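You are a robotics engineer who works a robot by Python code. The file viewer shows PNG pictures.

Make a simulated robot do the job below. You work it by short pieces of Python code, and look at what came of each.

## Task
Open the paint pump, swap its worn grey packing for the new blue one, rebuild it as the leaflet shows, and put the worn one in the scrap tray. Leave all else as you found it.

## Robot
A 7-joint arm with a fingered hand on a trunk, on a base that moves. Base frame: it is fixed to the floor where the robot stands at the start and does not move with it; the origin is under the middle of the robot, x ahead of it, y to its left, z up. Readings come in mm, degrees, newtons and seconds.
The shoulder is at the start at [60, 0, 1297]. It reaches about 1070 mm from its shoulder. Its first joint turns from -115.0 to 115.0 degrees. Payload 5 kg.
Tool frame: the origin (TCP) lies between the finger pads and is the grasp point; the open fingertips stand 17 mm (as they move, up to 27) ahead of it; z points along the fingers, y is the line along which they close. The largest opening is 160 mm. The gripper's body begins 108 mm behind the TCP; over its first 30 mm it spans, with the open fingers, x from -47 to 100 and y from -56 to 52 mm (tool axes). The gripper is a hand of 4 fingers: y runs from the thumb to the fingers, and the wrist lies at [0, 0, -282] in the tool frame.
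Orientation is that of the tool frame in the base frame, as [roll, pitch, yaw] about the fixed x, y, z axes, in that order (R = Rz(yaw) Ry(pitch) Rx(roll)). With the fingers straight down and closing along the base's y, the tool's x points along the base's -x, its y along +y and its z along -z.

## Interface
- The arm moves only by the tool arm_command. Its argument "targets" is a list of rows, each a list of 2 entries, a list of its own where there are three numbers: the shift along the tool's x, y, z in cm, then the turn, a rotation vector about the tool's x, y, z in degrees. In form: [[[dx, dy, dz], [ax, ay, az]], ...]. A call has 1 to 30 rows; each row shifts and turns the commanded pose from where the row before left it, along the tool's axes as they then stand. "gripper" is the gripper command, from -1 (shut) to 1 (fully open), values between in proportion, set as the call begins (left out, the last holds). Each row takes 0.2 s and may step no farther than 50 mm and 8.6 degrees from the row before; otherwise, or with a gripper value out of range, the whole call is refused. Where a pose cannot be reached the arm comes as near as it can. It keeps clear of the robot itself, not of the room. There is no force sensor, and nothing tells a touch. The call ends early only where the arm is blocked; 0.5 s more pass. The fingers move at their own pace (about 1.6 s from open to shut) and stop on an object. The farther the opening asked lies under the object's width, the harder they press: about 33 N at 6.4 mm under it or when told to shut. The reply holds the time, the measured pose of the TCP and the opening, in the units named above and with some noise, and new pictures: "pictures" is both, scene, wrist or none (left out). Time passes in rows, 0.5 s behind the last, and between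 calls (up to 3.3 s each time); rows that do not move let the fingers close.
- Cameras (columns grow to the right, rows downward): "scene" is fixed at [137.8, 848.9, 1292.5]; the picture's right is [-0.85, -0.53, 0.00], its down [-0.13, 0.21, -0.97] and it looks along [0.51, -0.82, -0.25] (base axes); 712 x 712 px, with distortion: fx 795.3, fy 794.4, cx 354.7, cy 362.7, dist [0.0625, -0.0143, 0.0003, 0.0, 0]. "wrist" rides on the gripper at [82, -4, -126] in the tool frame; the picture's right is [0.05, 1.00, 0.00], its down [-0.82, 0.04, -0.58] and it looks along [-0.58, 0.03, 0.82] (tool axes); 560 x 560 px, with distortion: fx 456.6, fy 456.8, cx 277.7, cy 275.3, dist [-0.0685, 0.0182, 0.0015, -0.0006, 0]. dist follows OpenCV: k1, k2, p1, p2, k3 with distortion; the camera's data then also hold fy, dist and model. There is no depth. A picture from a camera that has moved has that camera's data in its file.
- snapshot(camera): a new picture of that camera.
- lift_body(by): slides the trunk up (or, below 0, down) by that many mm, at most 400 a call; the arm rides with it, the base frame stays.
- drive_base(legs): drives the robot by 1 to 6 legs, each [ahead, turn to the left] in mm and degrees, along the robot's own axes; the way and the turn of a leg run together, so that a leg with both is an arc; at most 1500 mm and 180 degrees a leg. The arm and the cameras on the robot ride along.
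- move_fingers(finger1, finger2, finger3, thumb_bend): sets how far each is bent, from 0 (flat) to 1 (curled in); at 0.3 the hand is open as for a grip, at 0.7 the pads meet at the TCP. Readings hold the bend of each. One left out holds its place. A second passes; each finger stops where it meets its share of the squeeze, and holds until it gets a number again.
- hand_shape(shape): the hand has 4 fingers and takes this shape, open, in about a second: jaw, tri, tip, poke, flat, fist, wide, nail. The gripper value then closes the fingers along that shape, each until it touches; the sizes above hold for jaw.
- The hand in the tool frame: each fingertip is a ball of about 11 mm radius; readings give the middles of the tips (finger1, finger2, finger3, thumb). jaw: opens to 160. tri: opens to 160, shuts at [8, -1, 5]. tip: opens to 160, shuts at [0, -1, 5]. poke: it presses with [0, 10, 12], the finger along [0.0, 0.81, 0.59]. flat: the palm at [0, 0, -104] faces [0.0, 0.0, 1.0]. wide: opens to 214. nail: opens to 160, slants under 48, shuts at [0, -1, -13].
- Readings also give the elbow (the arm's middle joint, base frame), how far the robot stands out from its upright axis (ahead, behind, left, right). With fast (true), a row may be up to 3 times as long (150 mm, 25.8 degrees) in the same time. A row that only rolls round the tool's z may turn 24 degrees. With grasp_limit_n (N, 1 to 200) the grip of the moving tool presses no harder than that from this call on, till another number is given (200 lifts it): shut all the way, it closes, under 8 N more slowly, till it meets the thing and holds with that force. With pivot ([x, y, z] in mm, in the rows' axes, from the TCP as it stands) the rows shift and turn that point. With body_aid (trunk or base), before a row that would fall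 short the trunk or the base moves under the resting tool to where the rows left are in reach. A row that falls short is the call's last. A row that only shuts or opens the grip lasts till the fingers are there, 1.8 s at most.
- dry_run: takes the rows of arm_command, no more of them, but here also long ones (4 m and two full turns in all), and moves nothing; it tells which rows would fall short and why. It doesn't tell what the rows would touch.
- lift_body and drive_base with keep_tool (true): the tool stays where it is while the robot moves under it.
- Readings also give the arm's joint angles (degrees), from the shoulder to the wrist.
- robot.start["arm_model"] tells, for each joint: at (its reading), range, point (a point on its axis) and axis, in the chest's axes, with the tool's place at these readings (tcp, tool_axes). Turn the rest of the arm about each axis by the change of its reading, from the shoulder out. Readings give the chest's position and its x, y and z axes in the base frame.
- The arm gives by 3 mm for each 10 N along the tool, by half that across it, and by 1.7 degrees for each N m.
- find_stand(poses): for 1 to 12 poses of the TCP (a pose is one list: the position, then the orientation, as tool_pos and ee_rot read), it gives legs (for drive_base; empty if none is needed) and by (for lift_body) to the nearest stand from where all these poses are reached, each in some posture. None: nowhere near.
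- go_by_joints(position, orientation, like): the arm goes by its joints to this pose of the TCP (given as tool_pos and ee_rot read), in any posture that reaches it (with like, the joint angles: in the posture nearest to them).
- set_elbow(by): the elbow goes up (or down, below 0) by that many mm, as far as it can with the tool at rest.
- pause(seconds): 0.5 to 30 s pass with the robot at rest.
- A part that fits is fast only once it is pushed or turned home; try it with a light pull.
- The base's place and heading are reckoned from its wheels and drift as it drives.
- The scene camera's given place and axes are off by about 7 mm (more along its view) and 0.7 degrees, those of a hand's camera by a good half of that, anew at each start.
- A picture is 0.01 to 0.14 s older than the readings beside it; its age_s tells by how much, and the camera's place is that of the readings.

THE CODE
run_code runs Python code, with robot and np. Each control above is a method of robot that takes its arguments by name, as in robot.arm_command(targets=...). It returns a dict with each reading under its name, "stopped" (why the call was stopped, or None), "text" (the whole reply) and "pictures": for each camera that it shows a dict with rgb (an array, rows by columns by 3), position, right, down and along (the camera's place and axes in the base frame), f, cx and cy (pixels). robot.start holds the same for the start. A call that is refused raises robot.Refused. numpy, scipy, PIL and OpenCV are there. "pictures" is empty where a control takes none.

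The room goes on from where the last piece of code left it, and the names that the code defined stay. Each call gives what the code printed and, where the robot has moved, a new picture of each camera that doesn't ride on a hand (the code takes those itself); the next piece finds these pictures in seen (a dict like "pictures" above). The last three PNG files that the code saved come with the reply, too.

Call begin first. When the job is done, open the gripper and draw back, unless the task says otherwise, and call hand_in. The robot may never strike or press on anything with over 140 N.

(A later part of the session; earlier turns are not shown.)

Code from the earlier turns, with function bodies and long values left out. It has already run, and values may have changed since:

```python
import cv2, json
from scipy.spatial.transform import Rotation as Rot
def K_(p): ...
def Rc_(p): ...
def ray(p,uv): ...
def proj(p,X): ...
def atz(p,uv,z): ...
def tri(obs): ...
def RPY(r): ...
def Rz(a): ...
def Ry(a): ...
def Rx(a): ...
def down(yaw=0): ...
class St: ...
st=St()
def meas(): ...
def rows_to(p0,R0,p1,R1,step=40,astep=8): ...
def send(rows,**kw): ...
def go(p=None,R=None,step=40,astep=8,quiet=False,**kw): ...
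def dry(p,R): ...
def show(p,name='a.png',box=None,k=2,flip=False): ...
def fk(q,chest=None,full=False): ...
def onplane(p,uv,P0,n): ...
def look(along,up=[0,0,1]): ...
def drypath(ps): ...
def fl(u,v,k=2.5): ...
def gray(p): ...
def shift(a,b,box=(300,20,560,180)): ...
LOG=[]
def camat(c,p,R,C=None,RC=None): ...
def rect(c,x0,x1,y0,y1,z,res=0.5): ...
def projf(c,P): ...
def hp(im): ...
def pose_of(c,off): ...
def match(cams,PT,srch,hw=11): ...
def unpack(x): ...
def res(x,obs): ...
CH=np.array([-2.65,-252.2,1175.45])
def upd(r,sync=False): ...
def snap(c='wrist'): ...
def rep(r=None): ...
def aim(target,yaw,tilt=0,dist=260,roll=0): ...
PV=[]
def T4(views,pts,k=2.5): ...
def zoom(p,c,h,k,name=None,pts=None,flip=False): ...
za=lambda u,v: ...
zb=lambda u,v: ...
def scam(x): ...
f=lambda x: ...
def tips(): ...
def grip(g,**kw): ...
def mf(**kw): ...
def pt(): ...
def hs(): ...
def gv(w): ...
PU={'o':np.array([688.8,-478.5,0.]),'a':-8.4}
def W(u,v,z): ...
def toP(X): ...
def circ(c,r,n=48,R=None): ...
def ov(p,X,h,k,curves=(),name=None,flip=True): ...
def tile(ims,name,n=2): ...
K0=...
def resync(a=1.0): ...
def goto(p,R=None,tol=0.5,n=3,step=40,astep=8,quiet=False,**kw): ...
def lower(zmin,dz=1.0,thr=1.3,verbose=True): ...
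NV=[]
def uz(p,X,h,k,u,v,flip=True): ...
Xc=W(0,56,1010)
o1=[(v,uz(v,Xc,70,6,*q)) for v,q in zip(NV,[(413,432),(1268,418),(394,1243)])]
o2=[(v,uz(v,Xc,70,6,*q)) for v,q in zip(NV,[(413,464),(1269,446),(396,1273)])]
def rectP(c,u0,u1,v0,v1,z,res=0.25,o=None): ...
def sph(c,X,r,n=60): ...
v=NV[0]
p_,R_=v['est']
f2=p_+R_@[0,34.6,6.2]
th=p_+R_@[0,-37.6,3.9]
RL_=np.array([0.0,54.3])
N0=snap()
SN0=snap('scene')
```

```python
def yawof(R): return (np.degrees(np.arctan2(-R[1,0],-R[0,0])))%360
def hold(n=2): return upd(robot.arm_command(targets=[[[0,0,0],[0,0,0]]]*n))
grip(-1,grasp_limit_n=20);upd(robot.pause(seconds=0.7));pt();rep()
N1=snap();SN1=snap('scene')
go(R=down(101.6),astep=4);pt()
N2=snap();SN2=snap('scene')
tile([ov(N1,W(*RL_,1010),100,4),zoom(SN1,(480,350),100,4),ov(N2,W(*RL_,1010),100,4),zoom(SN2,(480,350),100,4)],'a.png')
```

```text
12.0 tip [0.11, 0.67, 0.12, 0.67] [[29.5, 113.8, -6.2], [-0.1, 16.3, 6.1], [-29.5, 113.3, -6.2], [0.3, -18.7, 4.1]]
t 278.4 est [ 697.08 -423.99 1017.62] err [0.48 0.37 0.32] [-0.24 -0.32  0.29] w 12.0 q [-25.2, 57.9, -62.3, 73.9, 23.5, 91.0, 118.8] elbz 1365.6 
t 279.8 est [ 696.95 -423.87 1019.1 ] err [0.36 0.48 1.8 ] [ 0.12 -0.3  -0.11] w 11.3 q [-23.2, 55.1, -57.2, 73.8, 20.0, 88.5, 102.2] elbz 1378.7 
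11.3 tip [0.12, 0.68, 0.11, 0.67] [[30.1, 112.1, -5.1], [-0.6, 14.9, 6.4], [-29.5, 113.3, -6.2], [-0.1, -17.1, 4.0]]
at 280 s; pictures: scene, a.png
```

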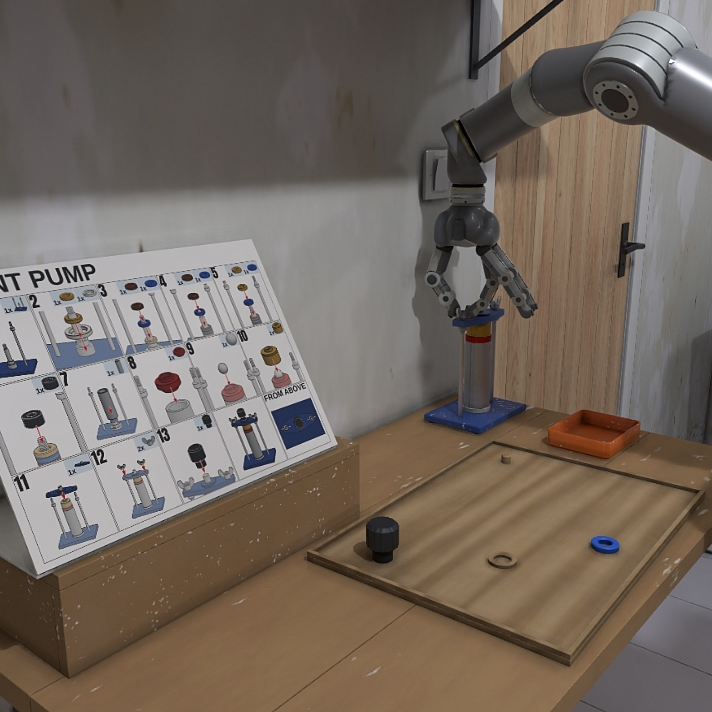

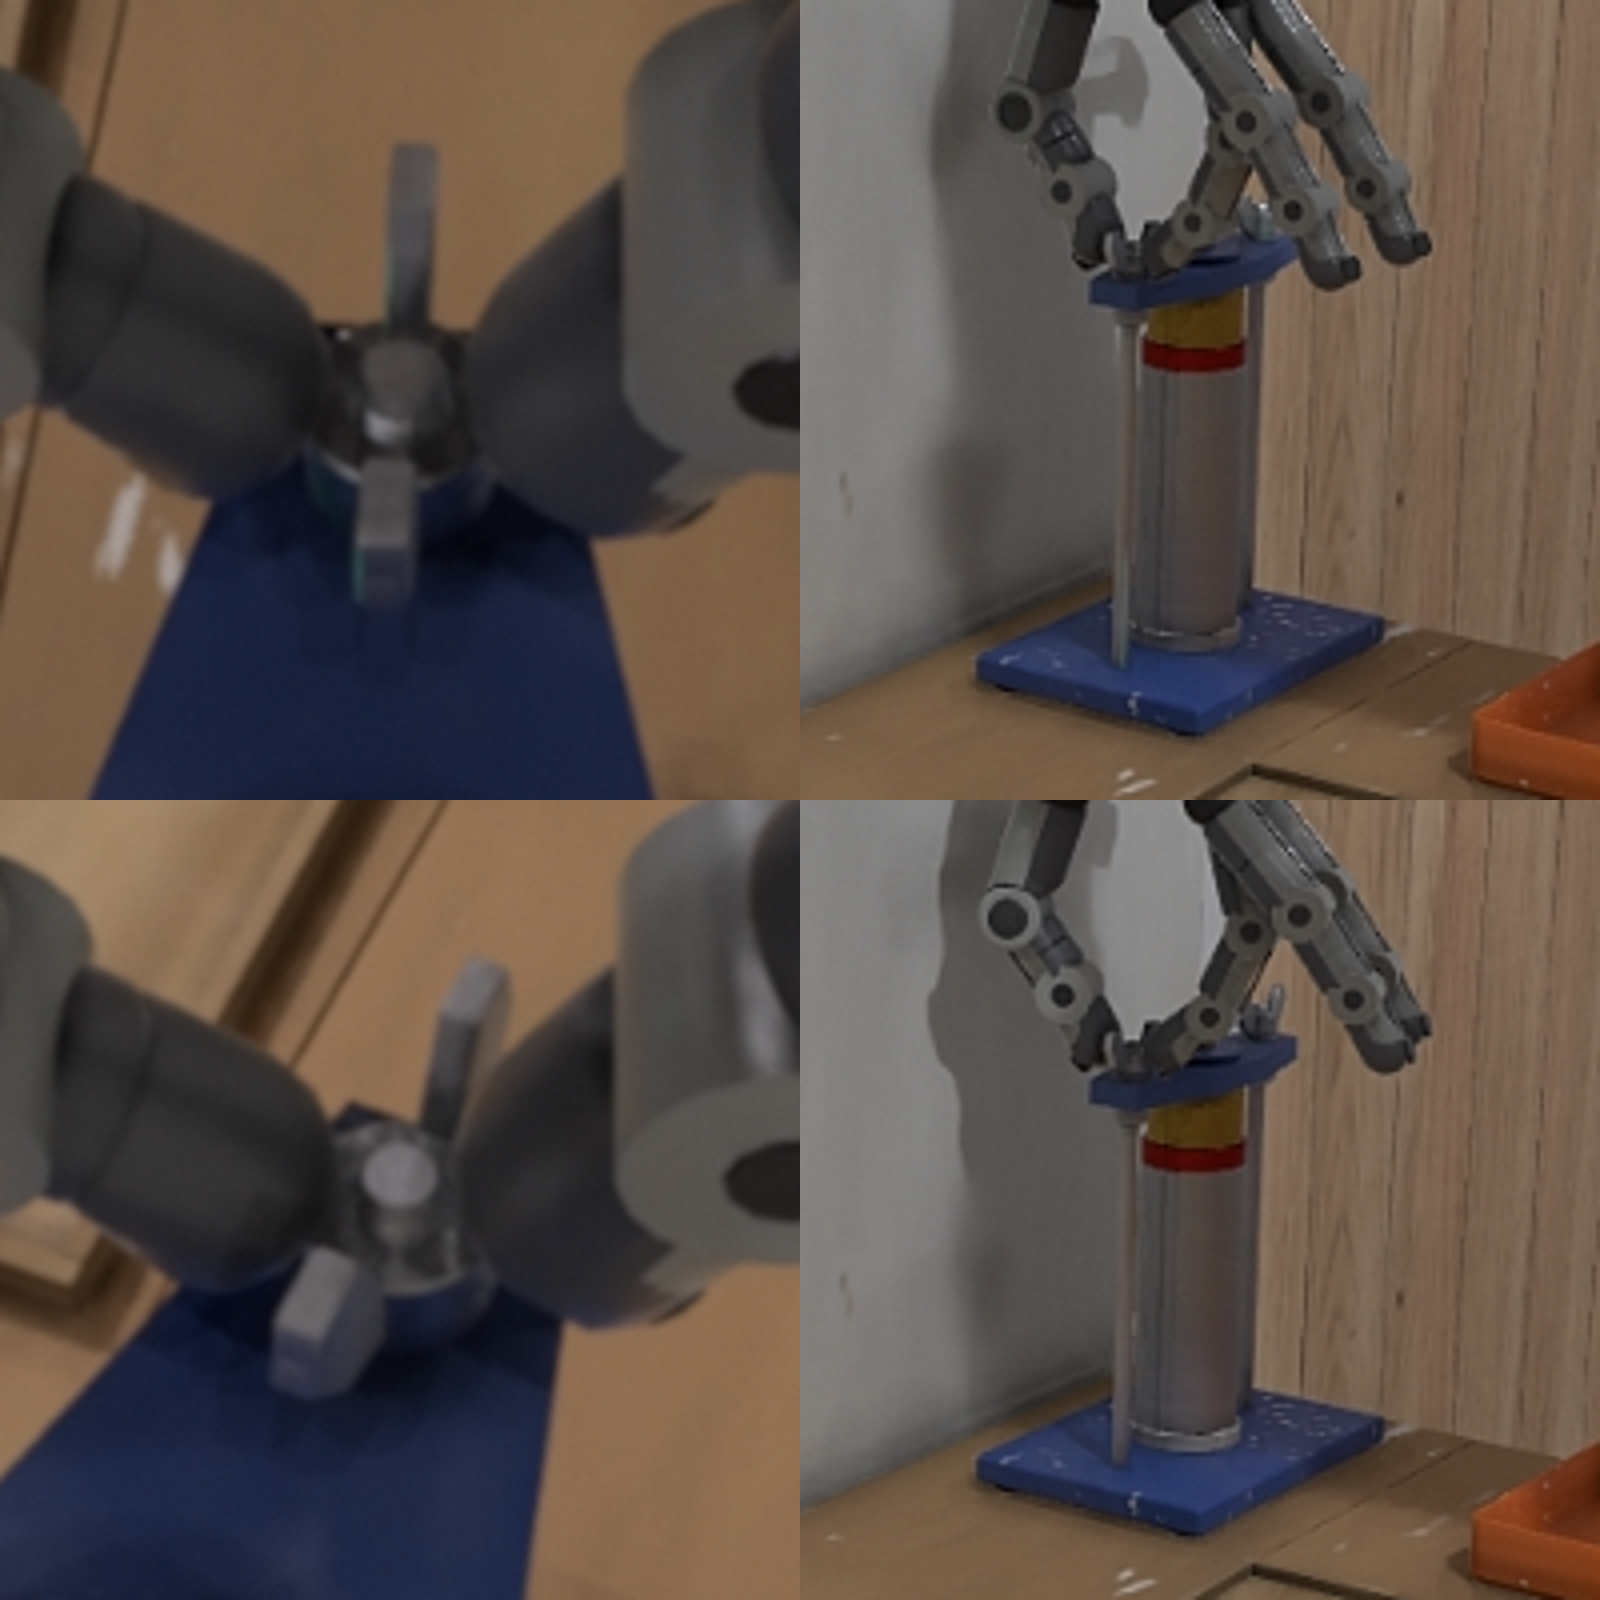

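```python
ims=[]
for yw in (120,131,142):
    go(R=down(yw),astep=3);pt()
    ims+=[ov(snap(),W(*RL_,1010),100,3),zoom(snap('scene'),(480,350),100,3)]
tile(ims[0::2]+ims[1::2],'a.png',3)
```

```text
t 281.5 est [ 697.34 -424.41 1018.35] err [ 0.75 -0.06  1.05] [ 0.03 -0.17 -0.19] w 10.7 q [-21.1, 53.1, -52.4, 73.5, 16.6, 86.3, 86.9] elbz 1389.5 
10.7 tip [0.11, 0.67, 0.11, 0.68] [[30.2, 113.9, -7.3], [0.1, 16.2, 5.8], [-30.0, 113.6, -7.9], [-0.1, -17.1, 4.0]]
t 282.7 est [ 696.59 -423.23 1018.62] err [0.   1.13 1.32] [ 0.05 -0.17 -0.11] w 10.7 q [-20.1, 51.7, -49.6, 73.8, 14.6, 84.9, 77.6] elbz 1393.5 
10.7 tip [0.11, 0.68, 0.11, 0.68] [[30.2, 113.9, -7.3], [0.1, 16.2, 5.8], [-30.0, 113.6, -7.9], [-0.1, -17.1, 4.0]]
t 283.8 est [ 696.59 -423.35 1018.53] err [-0.    1.01  1.23] [-0.01 -0.19 -0.  ] w 10.7 q [-18.8, 50.5, -46.7, 73.9, 12.6, 83.5, 68.3] elbz 1399.4 
10.7 tip [0.11, 0.67, 0.11, 0.68] [[30.2, 113.9, -7.3], [0.1, 16.2, 5.8], [-30.0, 113.6, -7.9], [-0.1, -17.1, 4.0]]
at 284 s; pictures: scene, a.png
```

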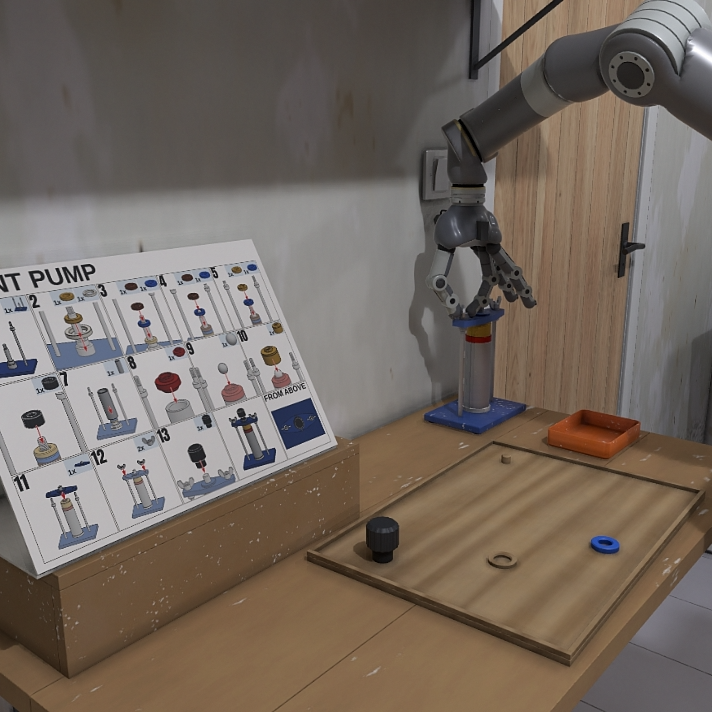

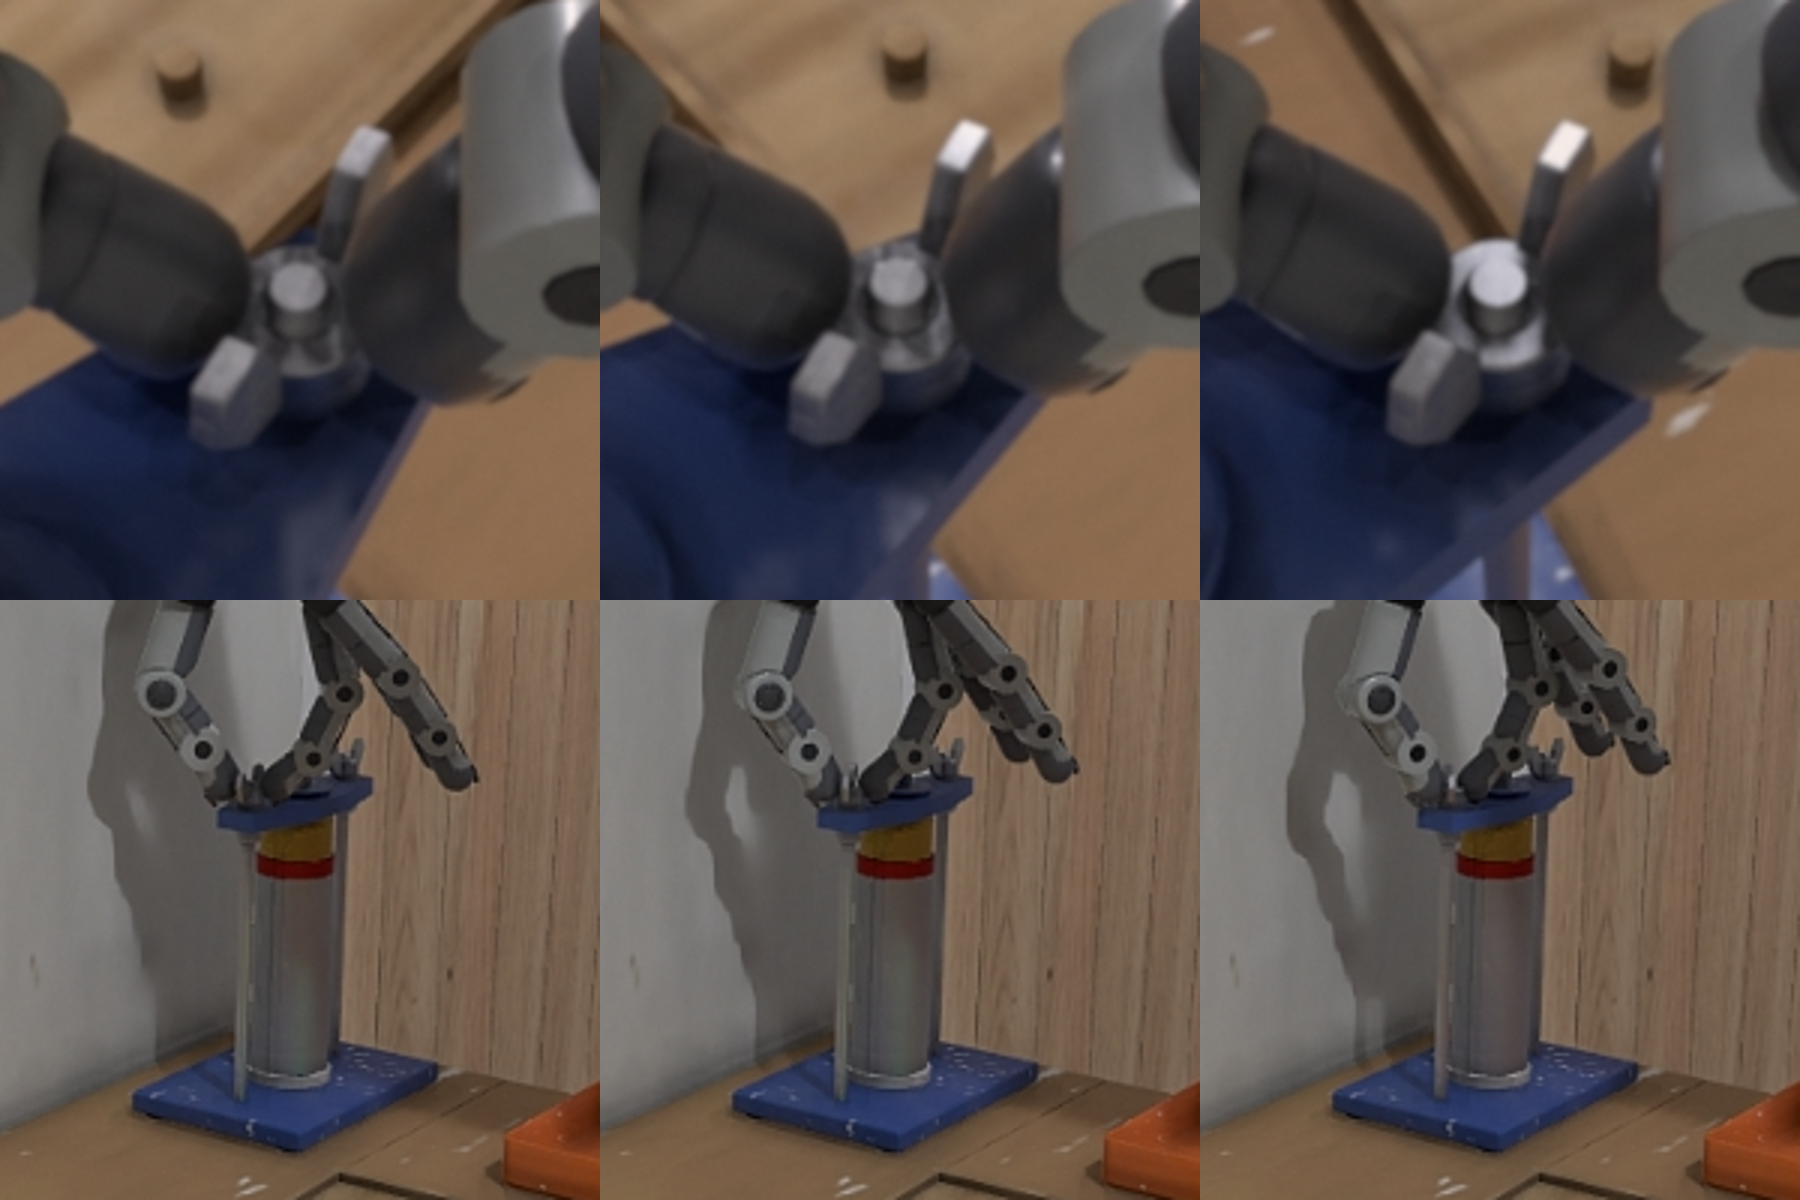

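```python
grip(gv(26));pt()
go(st.p+[0,0,28],step=7,quiet=True);grip(gv(48),grasp_limit_n=200)
WPROF=np.array([(8,1000),(15,1005.5),(20.2,1014.3),(18.5,1020.3),(12.3,1020.3),(8,1009)])
def nutmodel(uv,psi,dz=0):
    # psi: tool yaw at which tool y is along the wings
    c=W(uv[0],uv[1],0);R=Rz(psi);segs=[]
    for s_ in(1,-1):
        q=[c+R@[t_,s_*r,0]+[0,0,z+dz] for (r,z),t_ in[((18.5,1020.3),2),((12.3,1020.3),2),((12.3,1020.3),-2),((18.5,1020.3),-2)]]
        segs+=[(q[i],q[(i+1)%4]) for i in range(4)]
        for t_ in(2,-2):
            segs.append((c+R@[t_,s_*18.5,0]+[0,0,1020.3+dz],c+R@[t_,s_*20.2,0]+[0,0,1014.3+dz]))
    P_=np.vstack([np.linspace(a,b,5) for a,b in segs])
    return [P_,circ(c+[0,0,1008.1+dz],8.6,36),circ(c+[0,0,1012.6],3.2,16)]
def nutview(v,uv,psi,dz=0,k=5): return ov(v,W(uv[0],uv[1],1012),80,k,nutmodel(uv,psi,dz))
goto(W(*RL_,1050),down(110));V1=snap()
goto(W(*RL_,1050),down(40));V2=snap()
tile([nutview(V1,RL_,206.6),nutview(V2,RL_,206.6)],'a.png')
print(st.last['text'])
```

```text
26.3 tip [0.03, 0.64, 0.02, 0.63] [[30.3, 121.6, -11.4], [-0.1, 24.2, 5.5], [-29.9, 123.3, -13.7], [0.0, -25.5, 4.0]]
goto [ 696.59 -424.36 1050.  ] e [-0.25 -0.38  0.42] rot [-0.1  -0.28  0.05] q [-22.6, 52.5, -56.5, 72.1, 15.9, 91.2, 94.3] w 47.7
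goto [ 696.59 -424.36 1050.  ] e [-0.22 -0.03  0.05] rot [-0.18 -0.13  0.22] q [-27.7, 61.8, -73.2, 71.9, 26.4, 101.6, 153.3] w 47.7
time: 293.1
tool_pos: [696.4, -423.9, 1050.6]
ee_rot: [-179.8, 0.0, -139.8]
width: 47.7
shape: tip
bend: [0.03, 0.58, 0.02, 0.58]
fingertips: [[30.3, 121.6, -11.4], [0.0, 34.4, 5.7], [-30.3, 123.5, -15.2], [-0.3, -35.6, 4.0]]
joint angles: [-27.7, 61.8, -73.2, 71.9, 26.4, 101.6, 153.3]
elbow: [391.1, -169.4, 1347.6]
joints allow a turn about the tool's z of: [60.0, -360.0]
trunk travel left (down, up): [-785.0, 205.0]
robot x, y, heading: [-1.9, -250.3, -6.8]
stands out: [788.0, 302.0, 345.0, 345.0]
chest position: [-2.5, -251.7, 1175.8]
chest axes: [[0.9934, -0.1143, -0.0001], [0.1143, 0.9934, 0.0], [0.0001, 0.0, 1.0]]
at 293 s; pictures: scene, a.png
```

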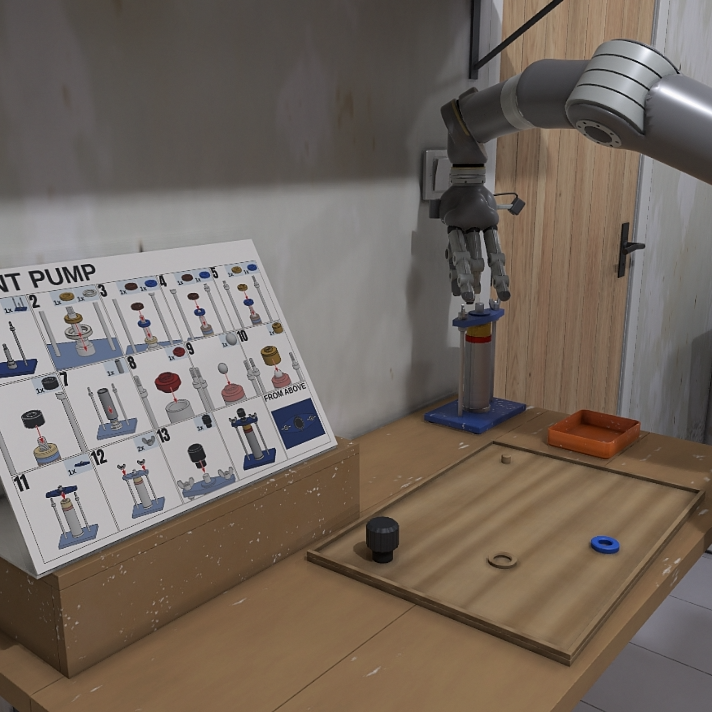

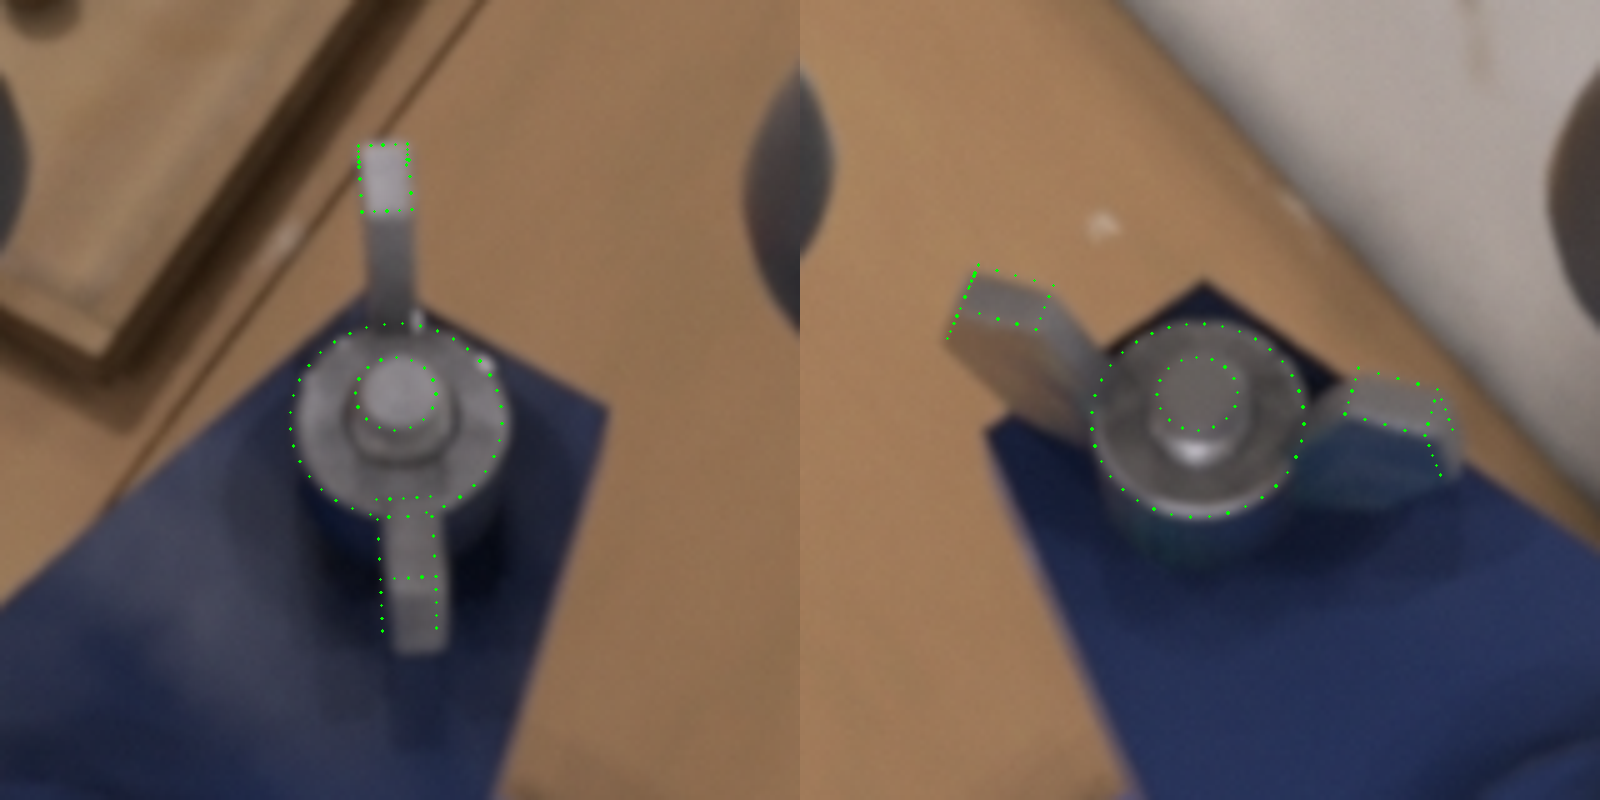

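```python
for yw in (-10,-20,-30,-40):
    print(yw,robot.dry_run(targets=[[[0,0,0],[0,0,(40-yw)/10]]]*10)['text'].split('fingertips')[0])
go(R=down(-15),astep=8)
print(st.last['text'])
```

```text
-10 every row is in reach

-20 every row is in reach

-30 would fall short: row 10 (row 10: joint 6, 7 at its end (1 is at the shoulder); short by 2.0 mm and 4.0 degrees; another posture of the arm reaches the last pose; with body_aid the robot looks for a place from which the rows are in reach)

-40 would fall short: row 9, 10 (row 9: joint 6, 7 at its end (1 is at the shoulder); short by 1.0 mm and 6.0 degrees; another posture of the arm reaches the last pose; with body_aid the robot looks for a place from which the rows are in reach)

t 295.1 est [ 696.52 -422.55 1045.65] err [-0.07  1.8  -4.35] [ 0.08 -0.13 -0.09] w 47.8 q [-25.4, 92.7, -115.9, 72.3, 39.3, 150.3, 172.6] elbz 1182.1 
time: 295.1
tool_pos: [696.3, -422.3, 1051.7]
ee_rot: [179.9, 0.1, 164.9]
width: 47.8
shape: tip
bend: [0.03, 0.58, 0.02, 0.58]
fingertips: [[30.3, 121.6, -11.4], [0.0, 34.4, 5.7], [-30.3, 123.5, -15.2], [-0.3, -35.6, 4.0]]
joint angles: [-25.4, 92.7, -115.9, 72.3, 39.3, 150.3, 172.6]
elbow: [435.2, -166.8, 1182.1]
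joints allow a turn about the tool's z of: [10.0, -360.0]
trunk travel left (down, up): [-785.0, 205.0]
robot x, y, heading: [-1.9, -250.3, -6.8]
stands out: [775.0, 302.0, 345.0, 345.0]
chest position: [-3.4, -251.7, 1182.4]
chest axes: [[0.9935, -0.1142, 0.0], [0.1142, 0.9935, -0.0001], [0.0, 0.0001, 1.0]]
at 295 s; pictures: scene
```

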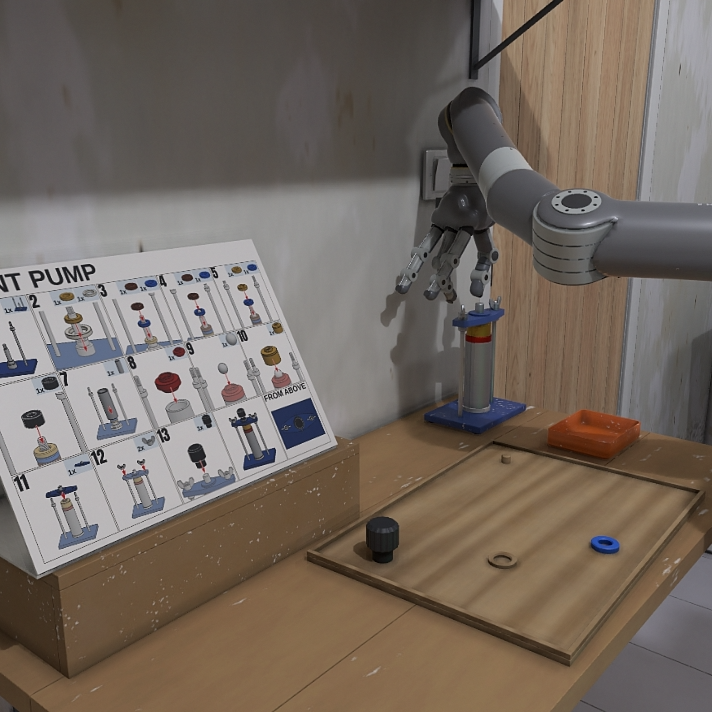

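```python
st.lastch=None
def upd(r,sync=False):
    st.last=r
    cz=r['chest position'][2]
    if abs(cz-CH[2])>1.3: print('trunk z',round(CH[2],1),'->',cz);CH[2]=cz;st.nch=1
    elif st.lastch is None or np.abs(np.array(r['chest position'])-st.lastch).max()>0.15:
        st.nch=min(getattr(st,'nch',1)+1,12);CH[2]+=(cz-CH[2])/st.nch
    st.lastch=np.array(r['chest position'])
    p,R=fk(r['joint angles'],CH);m=np.array(r['tool_pos'],float)
    LOG.append((r['time'],m-p,p.copy()))
    Rm=RPY(r['ee_rot']);R=Rot.from_matrix(R).as_matrix()
    st.e=p+0.25*(m-p);st.eR=Rot.from_matrix([R,R,Rm]).mean().as_matrix()
    if sync: st.p=st.e.copy();st.R=st.eR.copy()
    return r
upd(st.last)
go(R=down(60),astep=8);go(R=down(27.3),astep=8)
def grads(c,s=0.8):
    im=cv2.GaussianBlur(np.sqrt(c['rgb'].astype(np.float32)+5),(0,0),s)
    return cv2.Sobel(im,cv2.CV_32F,1,0)/8,cv2.Sobel(im,cv2.CV_32F,0,1)/8
def escore(c,G,P_,T_,cap=0.6):
    a=projf(c,P_);t=projf(c,P_+0.1*T_)-a;t/=np.linalg.norm(t,axis=1,keepdims=True)+1e-9
    mx=a[:,0].astype(np.float32)[None];my=a[:,1].astype(np.float32)[None]
    gx=cv2.remap(G[0],mx,my,cv2.INTER_LINEAR)[0];gy=cv2.remap(G[1],mx,my,cv2.INTER_LINEAR)[0]
    g=np.linalg.norm(gx*t[:,1:2]-gy*t[:,0:1],axis=1);return np.tanh(g/cap)
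def segs2(segs,n=5):
    P_=[];T_=[]
    for a,b in segs:
        f=(np.arange(n)+.5)/n;P_.append(a+np.outer(f,b-a));T_.append(np.tile((b-a)/np.linalg.norm(b-a),(n,1)))
    return np.vstack(P_),np.vstack(T_)
def circ2(c,r,n=36,a0=0,a1=360):
    t=np.radians(np.linspace(a0,a1,n,endpoint=False));return np.array(c)+np.stack([r*np.cos(t),r*np.sin(t),0*t],1),np.stack([-np.sin(t),np.cos(t),0*t],1)
_s=[]
for s_ in(1,-1):
    q=[np.array([t_,s_*r,z]) for r,z,t_ in[(19,1020.3,2),(12.3,1020.3,2),(12.3,1020.3,-2),(19,1020.3,-2)]]
    _s+=[(q[i],q[(i+1)%4]) for i in range(4)]
    for t_ in(2,-2):
        _s+=[(np.array([t_,s_*19,1020.3]),np.array([t_,s_*20.8,1014.3])),(np.array([t_,s_*12.3,1020.3]),np.array([t_,s_*8.6,1009]))]
WP,WT=segs2(_s);HP,HT=circ2([0,0,1008.1],8.7,48)
from scipy.optimize import minimize
def fitnut(c,uv,psi0,dz0,rng=35):
    G=grads(c)
    def sc(x):
        R=Rz(x[2]);o=W(uv[0]+x[0],uv[1]+x[1],dz0)
        return -(escore(c,G,WP@R.T+o,WT@R.T).mean()+escore(c,G,HP+o,HT).mean())
    def sh(x): return -escore(c,G,HP+W(uv[0]+x[0],uv[1]+x[1],dz0),HT).mean()
    g=np.arange(-3,3.1,.3);b=min(((sh((a,b)),a,b) for a in g for b in g))
    c2=min((sc((b[1],b[2],p)),p) for p in np.arange(psi0-rng,psi0+rng,1.))
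    r=minimize(sc,[b[1],b[2],c2[1]],method='Nelder-Mead',options={'initial_simplex':np.array([b[1],b[2],c2[1]])+np.vstack([np.zeros(3),np.diag([.3,.3,1.5])]),'xatol':.02,'fatol':1e-4})
    return r.x,-r.fun
for v in(V1,V2): print(fitnut(v,RL_,200,0))
for v in NV: print(fitnut(v,RL_,180,0))
```

```text
trunk z 1175.4 -> 1182.4
t 297.5 est [ 696.81 -424.15 1048.6 ] err [ 0.22  0.21 -1.4 ] [0.14 0.02 0.11] w 47.8 q [-28.8, 81.3, -99.4, 72.0, 39.4, 127.1, 113.7] elbz 1248.3 
t 298.9 est [ 696.04 -423.35 1050.62] err [-0.55  1.    0.62] [-0.2   0.   -0.12] w 47.8 q [-27.9, 86.5, -106.9, 72.3, 40.4, 136.3, 140.3] elbz 1217.3 
(array([  0.83,  -0.29, 207.9 ]), np.float64(1.701494500819375))
(array([ -0.02,  -0.22, 207.69]), np.float64(1.502266739050939))
(array([  0.19,  -0.97, 171.56]), np.float64(1.4989067814150099))
(array([  0.1 ,   0.07, 171.3 ]), np.float64(1.432965873302173))
(array([ -0.37,   0.61, 172.61]), np.float64(1.7202439618922563))
at 299 s; pictures: scene
```

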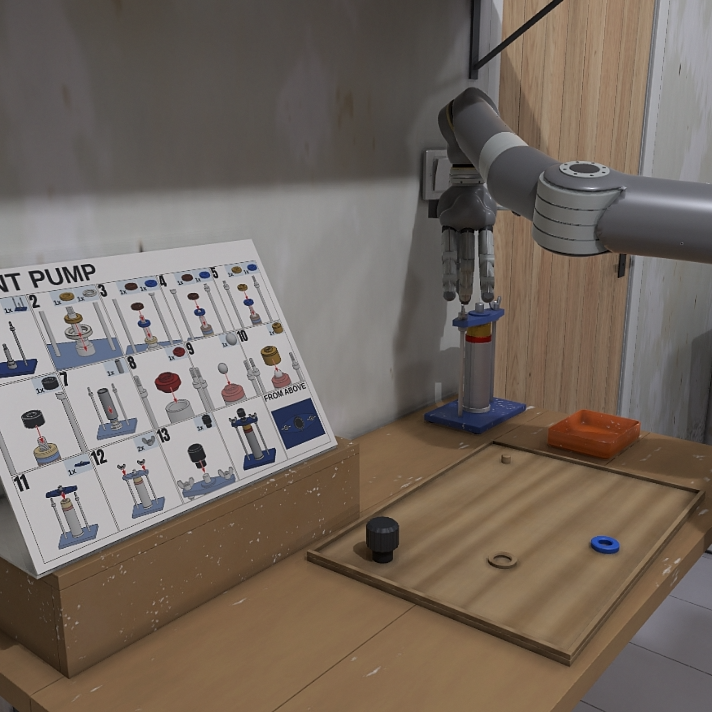

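```python
NUT={'psi':207.8,'dz':0.15,'uv':RL_.copy()}
grip(gv(50))
goto(W(*RL_,1048),down(27.8));V=snap();x_,s_=fitnut(V,RL_,207.8,0.15);print(x_,s_)
tgt=RL_+0.6*x_[:2]
goto(W(*tgt,1020),down(x_[2]-180),step=7);V3=snap()
grip(-1,grasp_limit_n=15);upd(robot.pause(seconds=0.6));pt();rep();V4=snap()
go(R=down(50),astep=4);V5=snap();pt()
tile([nutview(V,RL_+x_[:2],x_[2])]+[ov(v,W(*RL_,1012),100,4) for v in(V3,V4,V5)],'a.png')
```

```text
goto [ 696.59 -424.36 1048.  ] e [-0.22 -0.69 -0.22] rot [-0.13 -0.04 -0.  ] q [-27.7, 86.6, -106.6, 72.2, 40.8, 135.9, 139.9] w 49.5
[ -0.09  -0.08 207.64] 1.4329287246580273
goto [ 696.53 -424.4  1020.  ] e [-0.4  -0.14 -0.72] rot [-0.12 -0.07  0.17] q [-28.3, 89.6, -106.4, 74.0, 44.5, 134.1, 140.7] w 49.7
37.4 tip [0.24, 0.61, 0.21, 0.6] [[30.7, 98.8, 3.8], [0.0, 27.6, 5.6], [-29.8, 101.8, 0.2], [0.3, -30.6, 3.8]]
t 306.3 est [ 696.3  -424.44 1019.33] err [-0.23 -0.04 -0.67] [-0.24 -0.1   0.16] w 37.4 q [-28.4, 89.7, -106.5, 74.1, 44.6, 134.0, 140.8] elbz 1195.4 
trunk z 1182.7 -> 1184.3
t 307.9 est [ 696.62 -424.29 1018.85] err [ 0.08  0.11 -1.15] [-0.18 -0.32  0.22] w 36.9 q [-29.3, 86.9, -102.4, 74.4, 44.5, 128.4, 121.9] elbz 1210.1 
36.9 tip [0.27, 0.61, 0.27, 0.61] [[29.4, 95.2, 4.7], [0.0, 27.6, 5.6], [-29.5, 94.9, 3.9], [0.3, -30.6, 3.8]]
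at 308 s; pictures: scene, a.png
```

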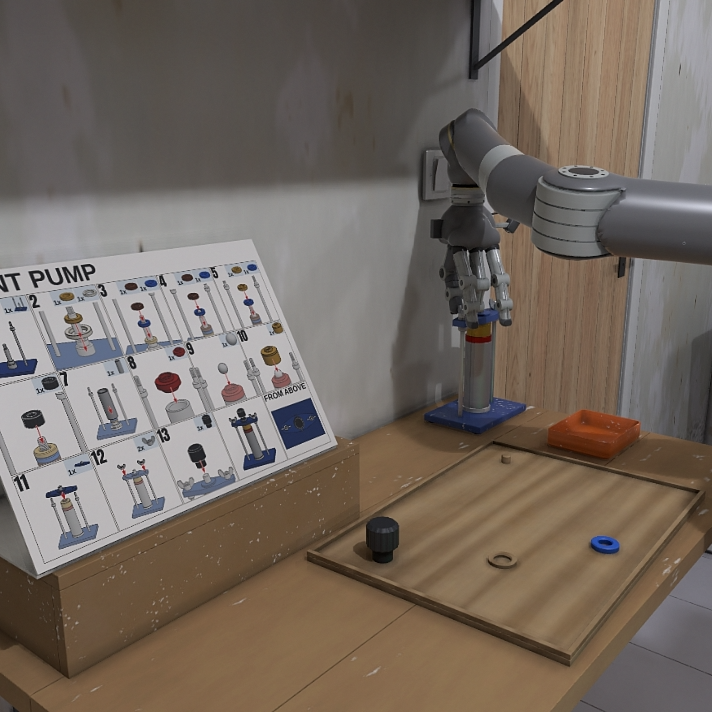

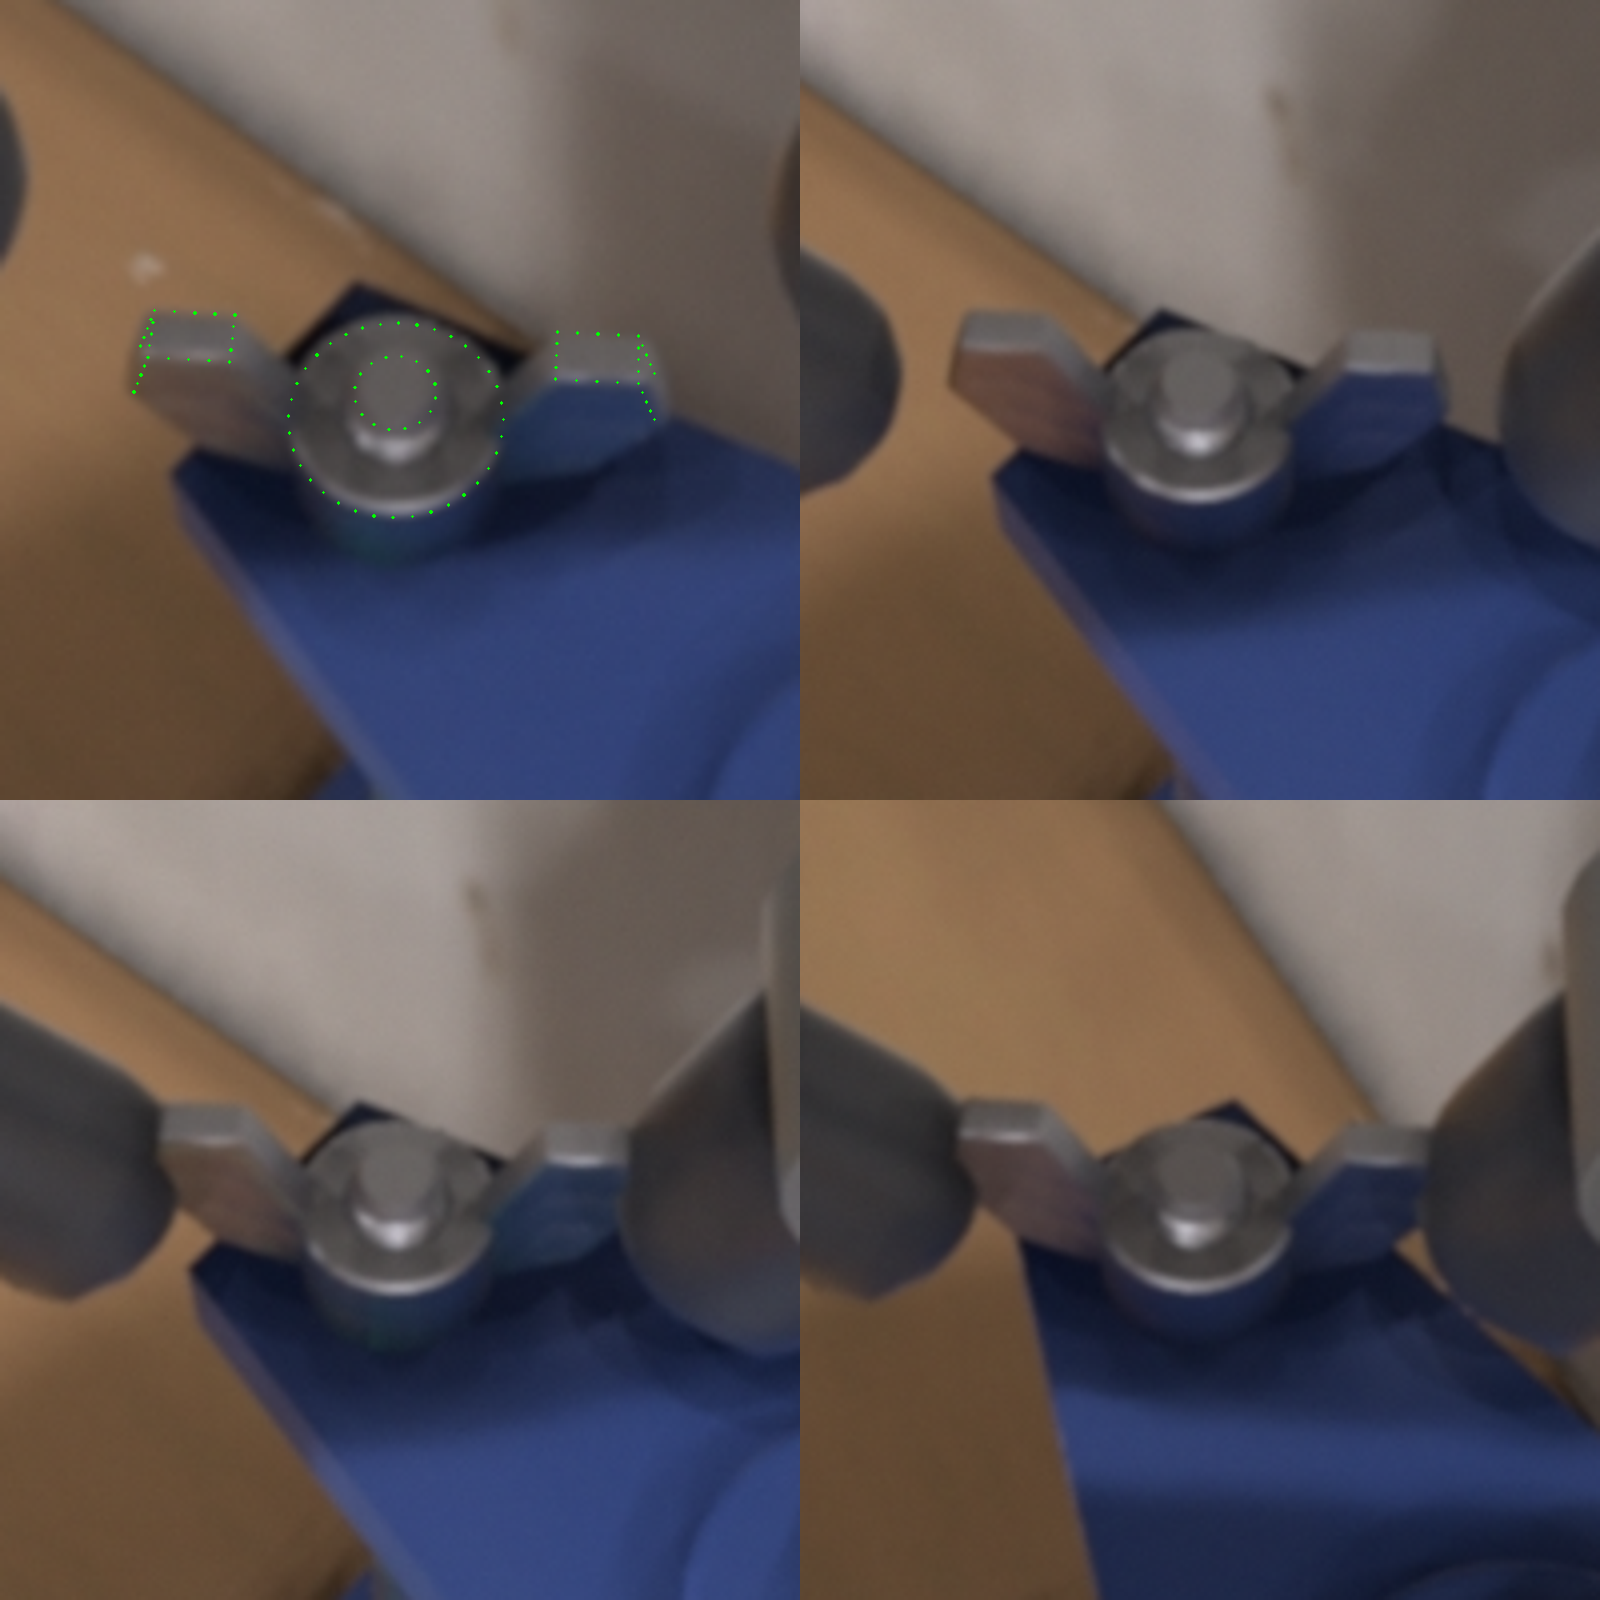

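```python
def turn(yaw,dz=0,astep=6):
    y0=yawof(st.R);d=(yaw-y0+180)%360-180
    return go(st.p+[0,0,dz],down(yaw),astep=astep,quiet=True)
turn(138,0.5);rep();V6=snap()
grip(gv(50));go(st.p+[0,0,28],step=10,quiet=True)
goto(W(*RL_,1048),down(48));V=snap();x_,s_=fitnut(V,RL_,318,0.5);print(x_,s_)
grip(gv(28))
goto(W(*RL_,1018),down(48),step=8)
grip(-1,grasp_limit_n=20);hold(2);pt();V7=snap()
turn(138,0.5);rep();pt();V8=snap()
grip(gv(28));go(st.p+[0,0,30],step=10,quiet=True);grip(gv(50))
goto(W(*RL_,1048),down(48));V9=snap();x2,s_=fitnut(V9,RL_,400,1.0);print(x2,s_)
tile([ov(v,W(*RL_,1012),100,3) for v in(V6,V,V7,V8,V9)],'a.png',3)
nutview(V9,RL_+x2[:2],x2[2],1.0,8).save('b.png')
```

```text
trunk z 1184.3 -> 1182.7
t 311.3 est [ 696.47 -424.28 1018.67] err [-0.07  0.12 -1.83] [-0.18 -0.16  0.11] w 36.9 q [-29.9, 71.8, -82.8, 74.2, 36.6, 106.8, 48.5] elbz 1298.0 
trunk z 1182.7 -> 1185.4
goto [ 696.59 -424.36 1048.  ] e [-0.34  0.24 -0.1 ] rot [-0.05 -0.04  0.24] q [-28.4, 85.1, -104.1, 72.6, 40.9, 132.4, 121.7] w 49.3
[  0.56   1.02 316.87] 1.478092188867304
goto [ 696.59 -424.36 1018.  ] e [ 0.2   0.39 -0.5 ] rot [-0.03 -0.03  0.18] q [-28.9, 88.1, -103.7, 74.1, 44.7, 130.4, 122.8] w 27.8
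11.2 tip [0.11, 0.67, 0.14, 0.67] [[29.5, 113.1, -4.6], [-0.2, 15.8, 5.7], [-30.2, 111.1, -3.9], [0.3, -18.0, 3.2]]
t 327.4 est [ 697.16 -423.41 1019.06] err [0.57 0.95 0.56] [ 0.16 -0.04  0.13] w 12.5 q [-29.8, 73.3, -84.4, 73.9, 37.6, 108.8, 47.2] elbz 1293.2 
12.5 tip [0.1, 0.68, 0.1, 0.67] [[29.8, 115.1, -6.7], [0.3, 16.3, 4.5], [-30.1, 115.4, -6.8], [0.2, -16.9, 4.4]]
trunk z 1185.4 -> 1179.2
trunk z 1179.2 -> 1172.4
goto [ 696.59 -424.36 1048.  ] e [-0.46 -0.53  0.12] rot [-0.08 -0.4   0.19] q [-28.2, 83.8, -104.3, 72.1, 39.6, 133.1, 121.4] w 50.2
[ -0.17   0.45 381.18] 1.4650449597249549
at 335 s; pictures: scene, a.png, b.png
```

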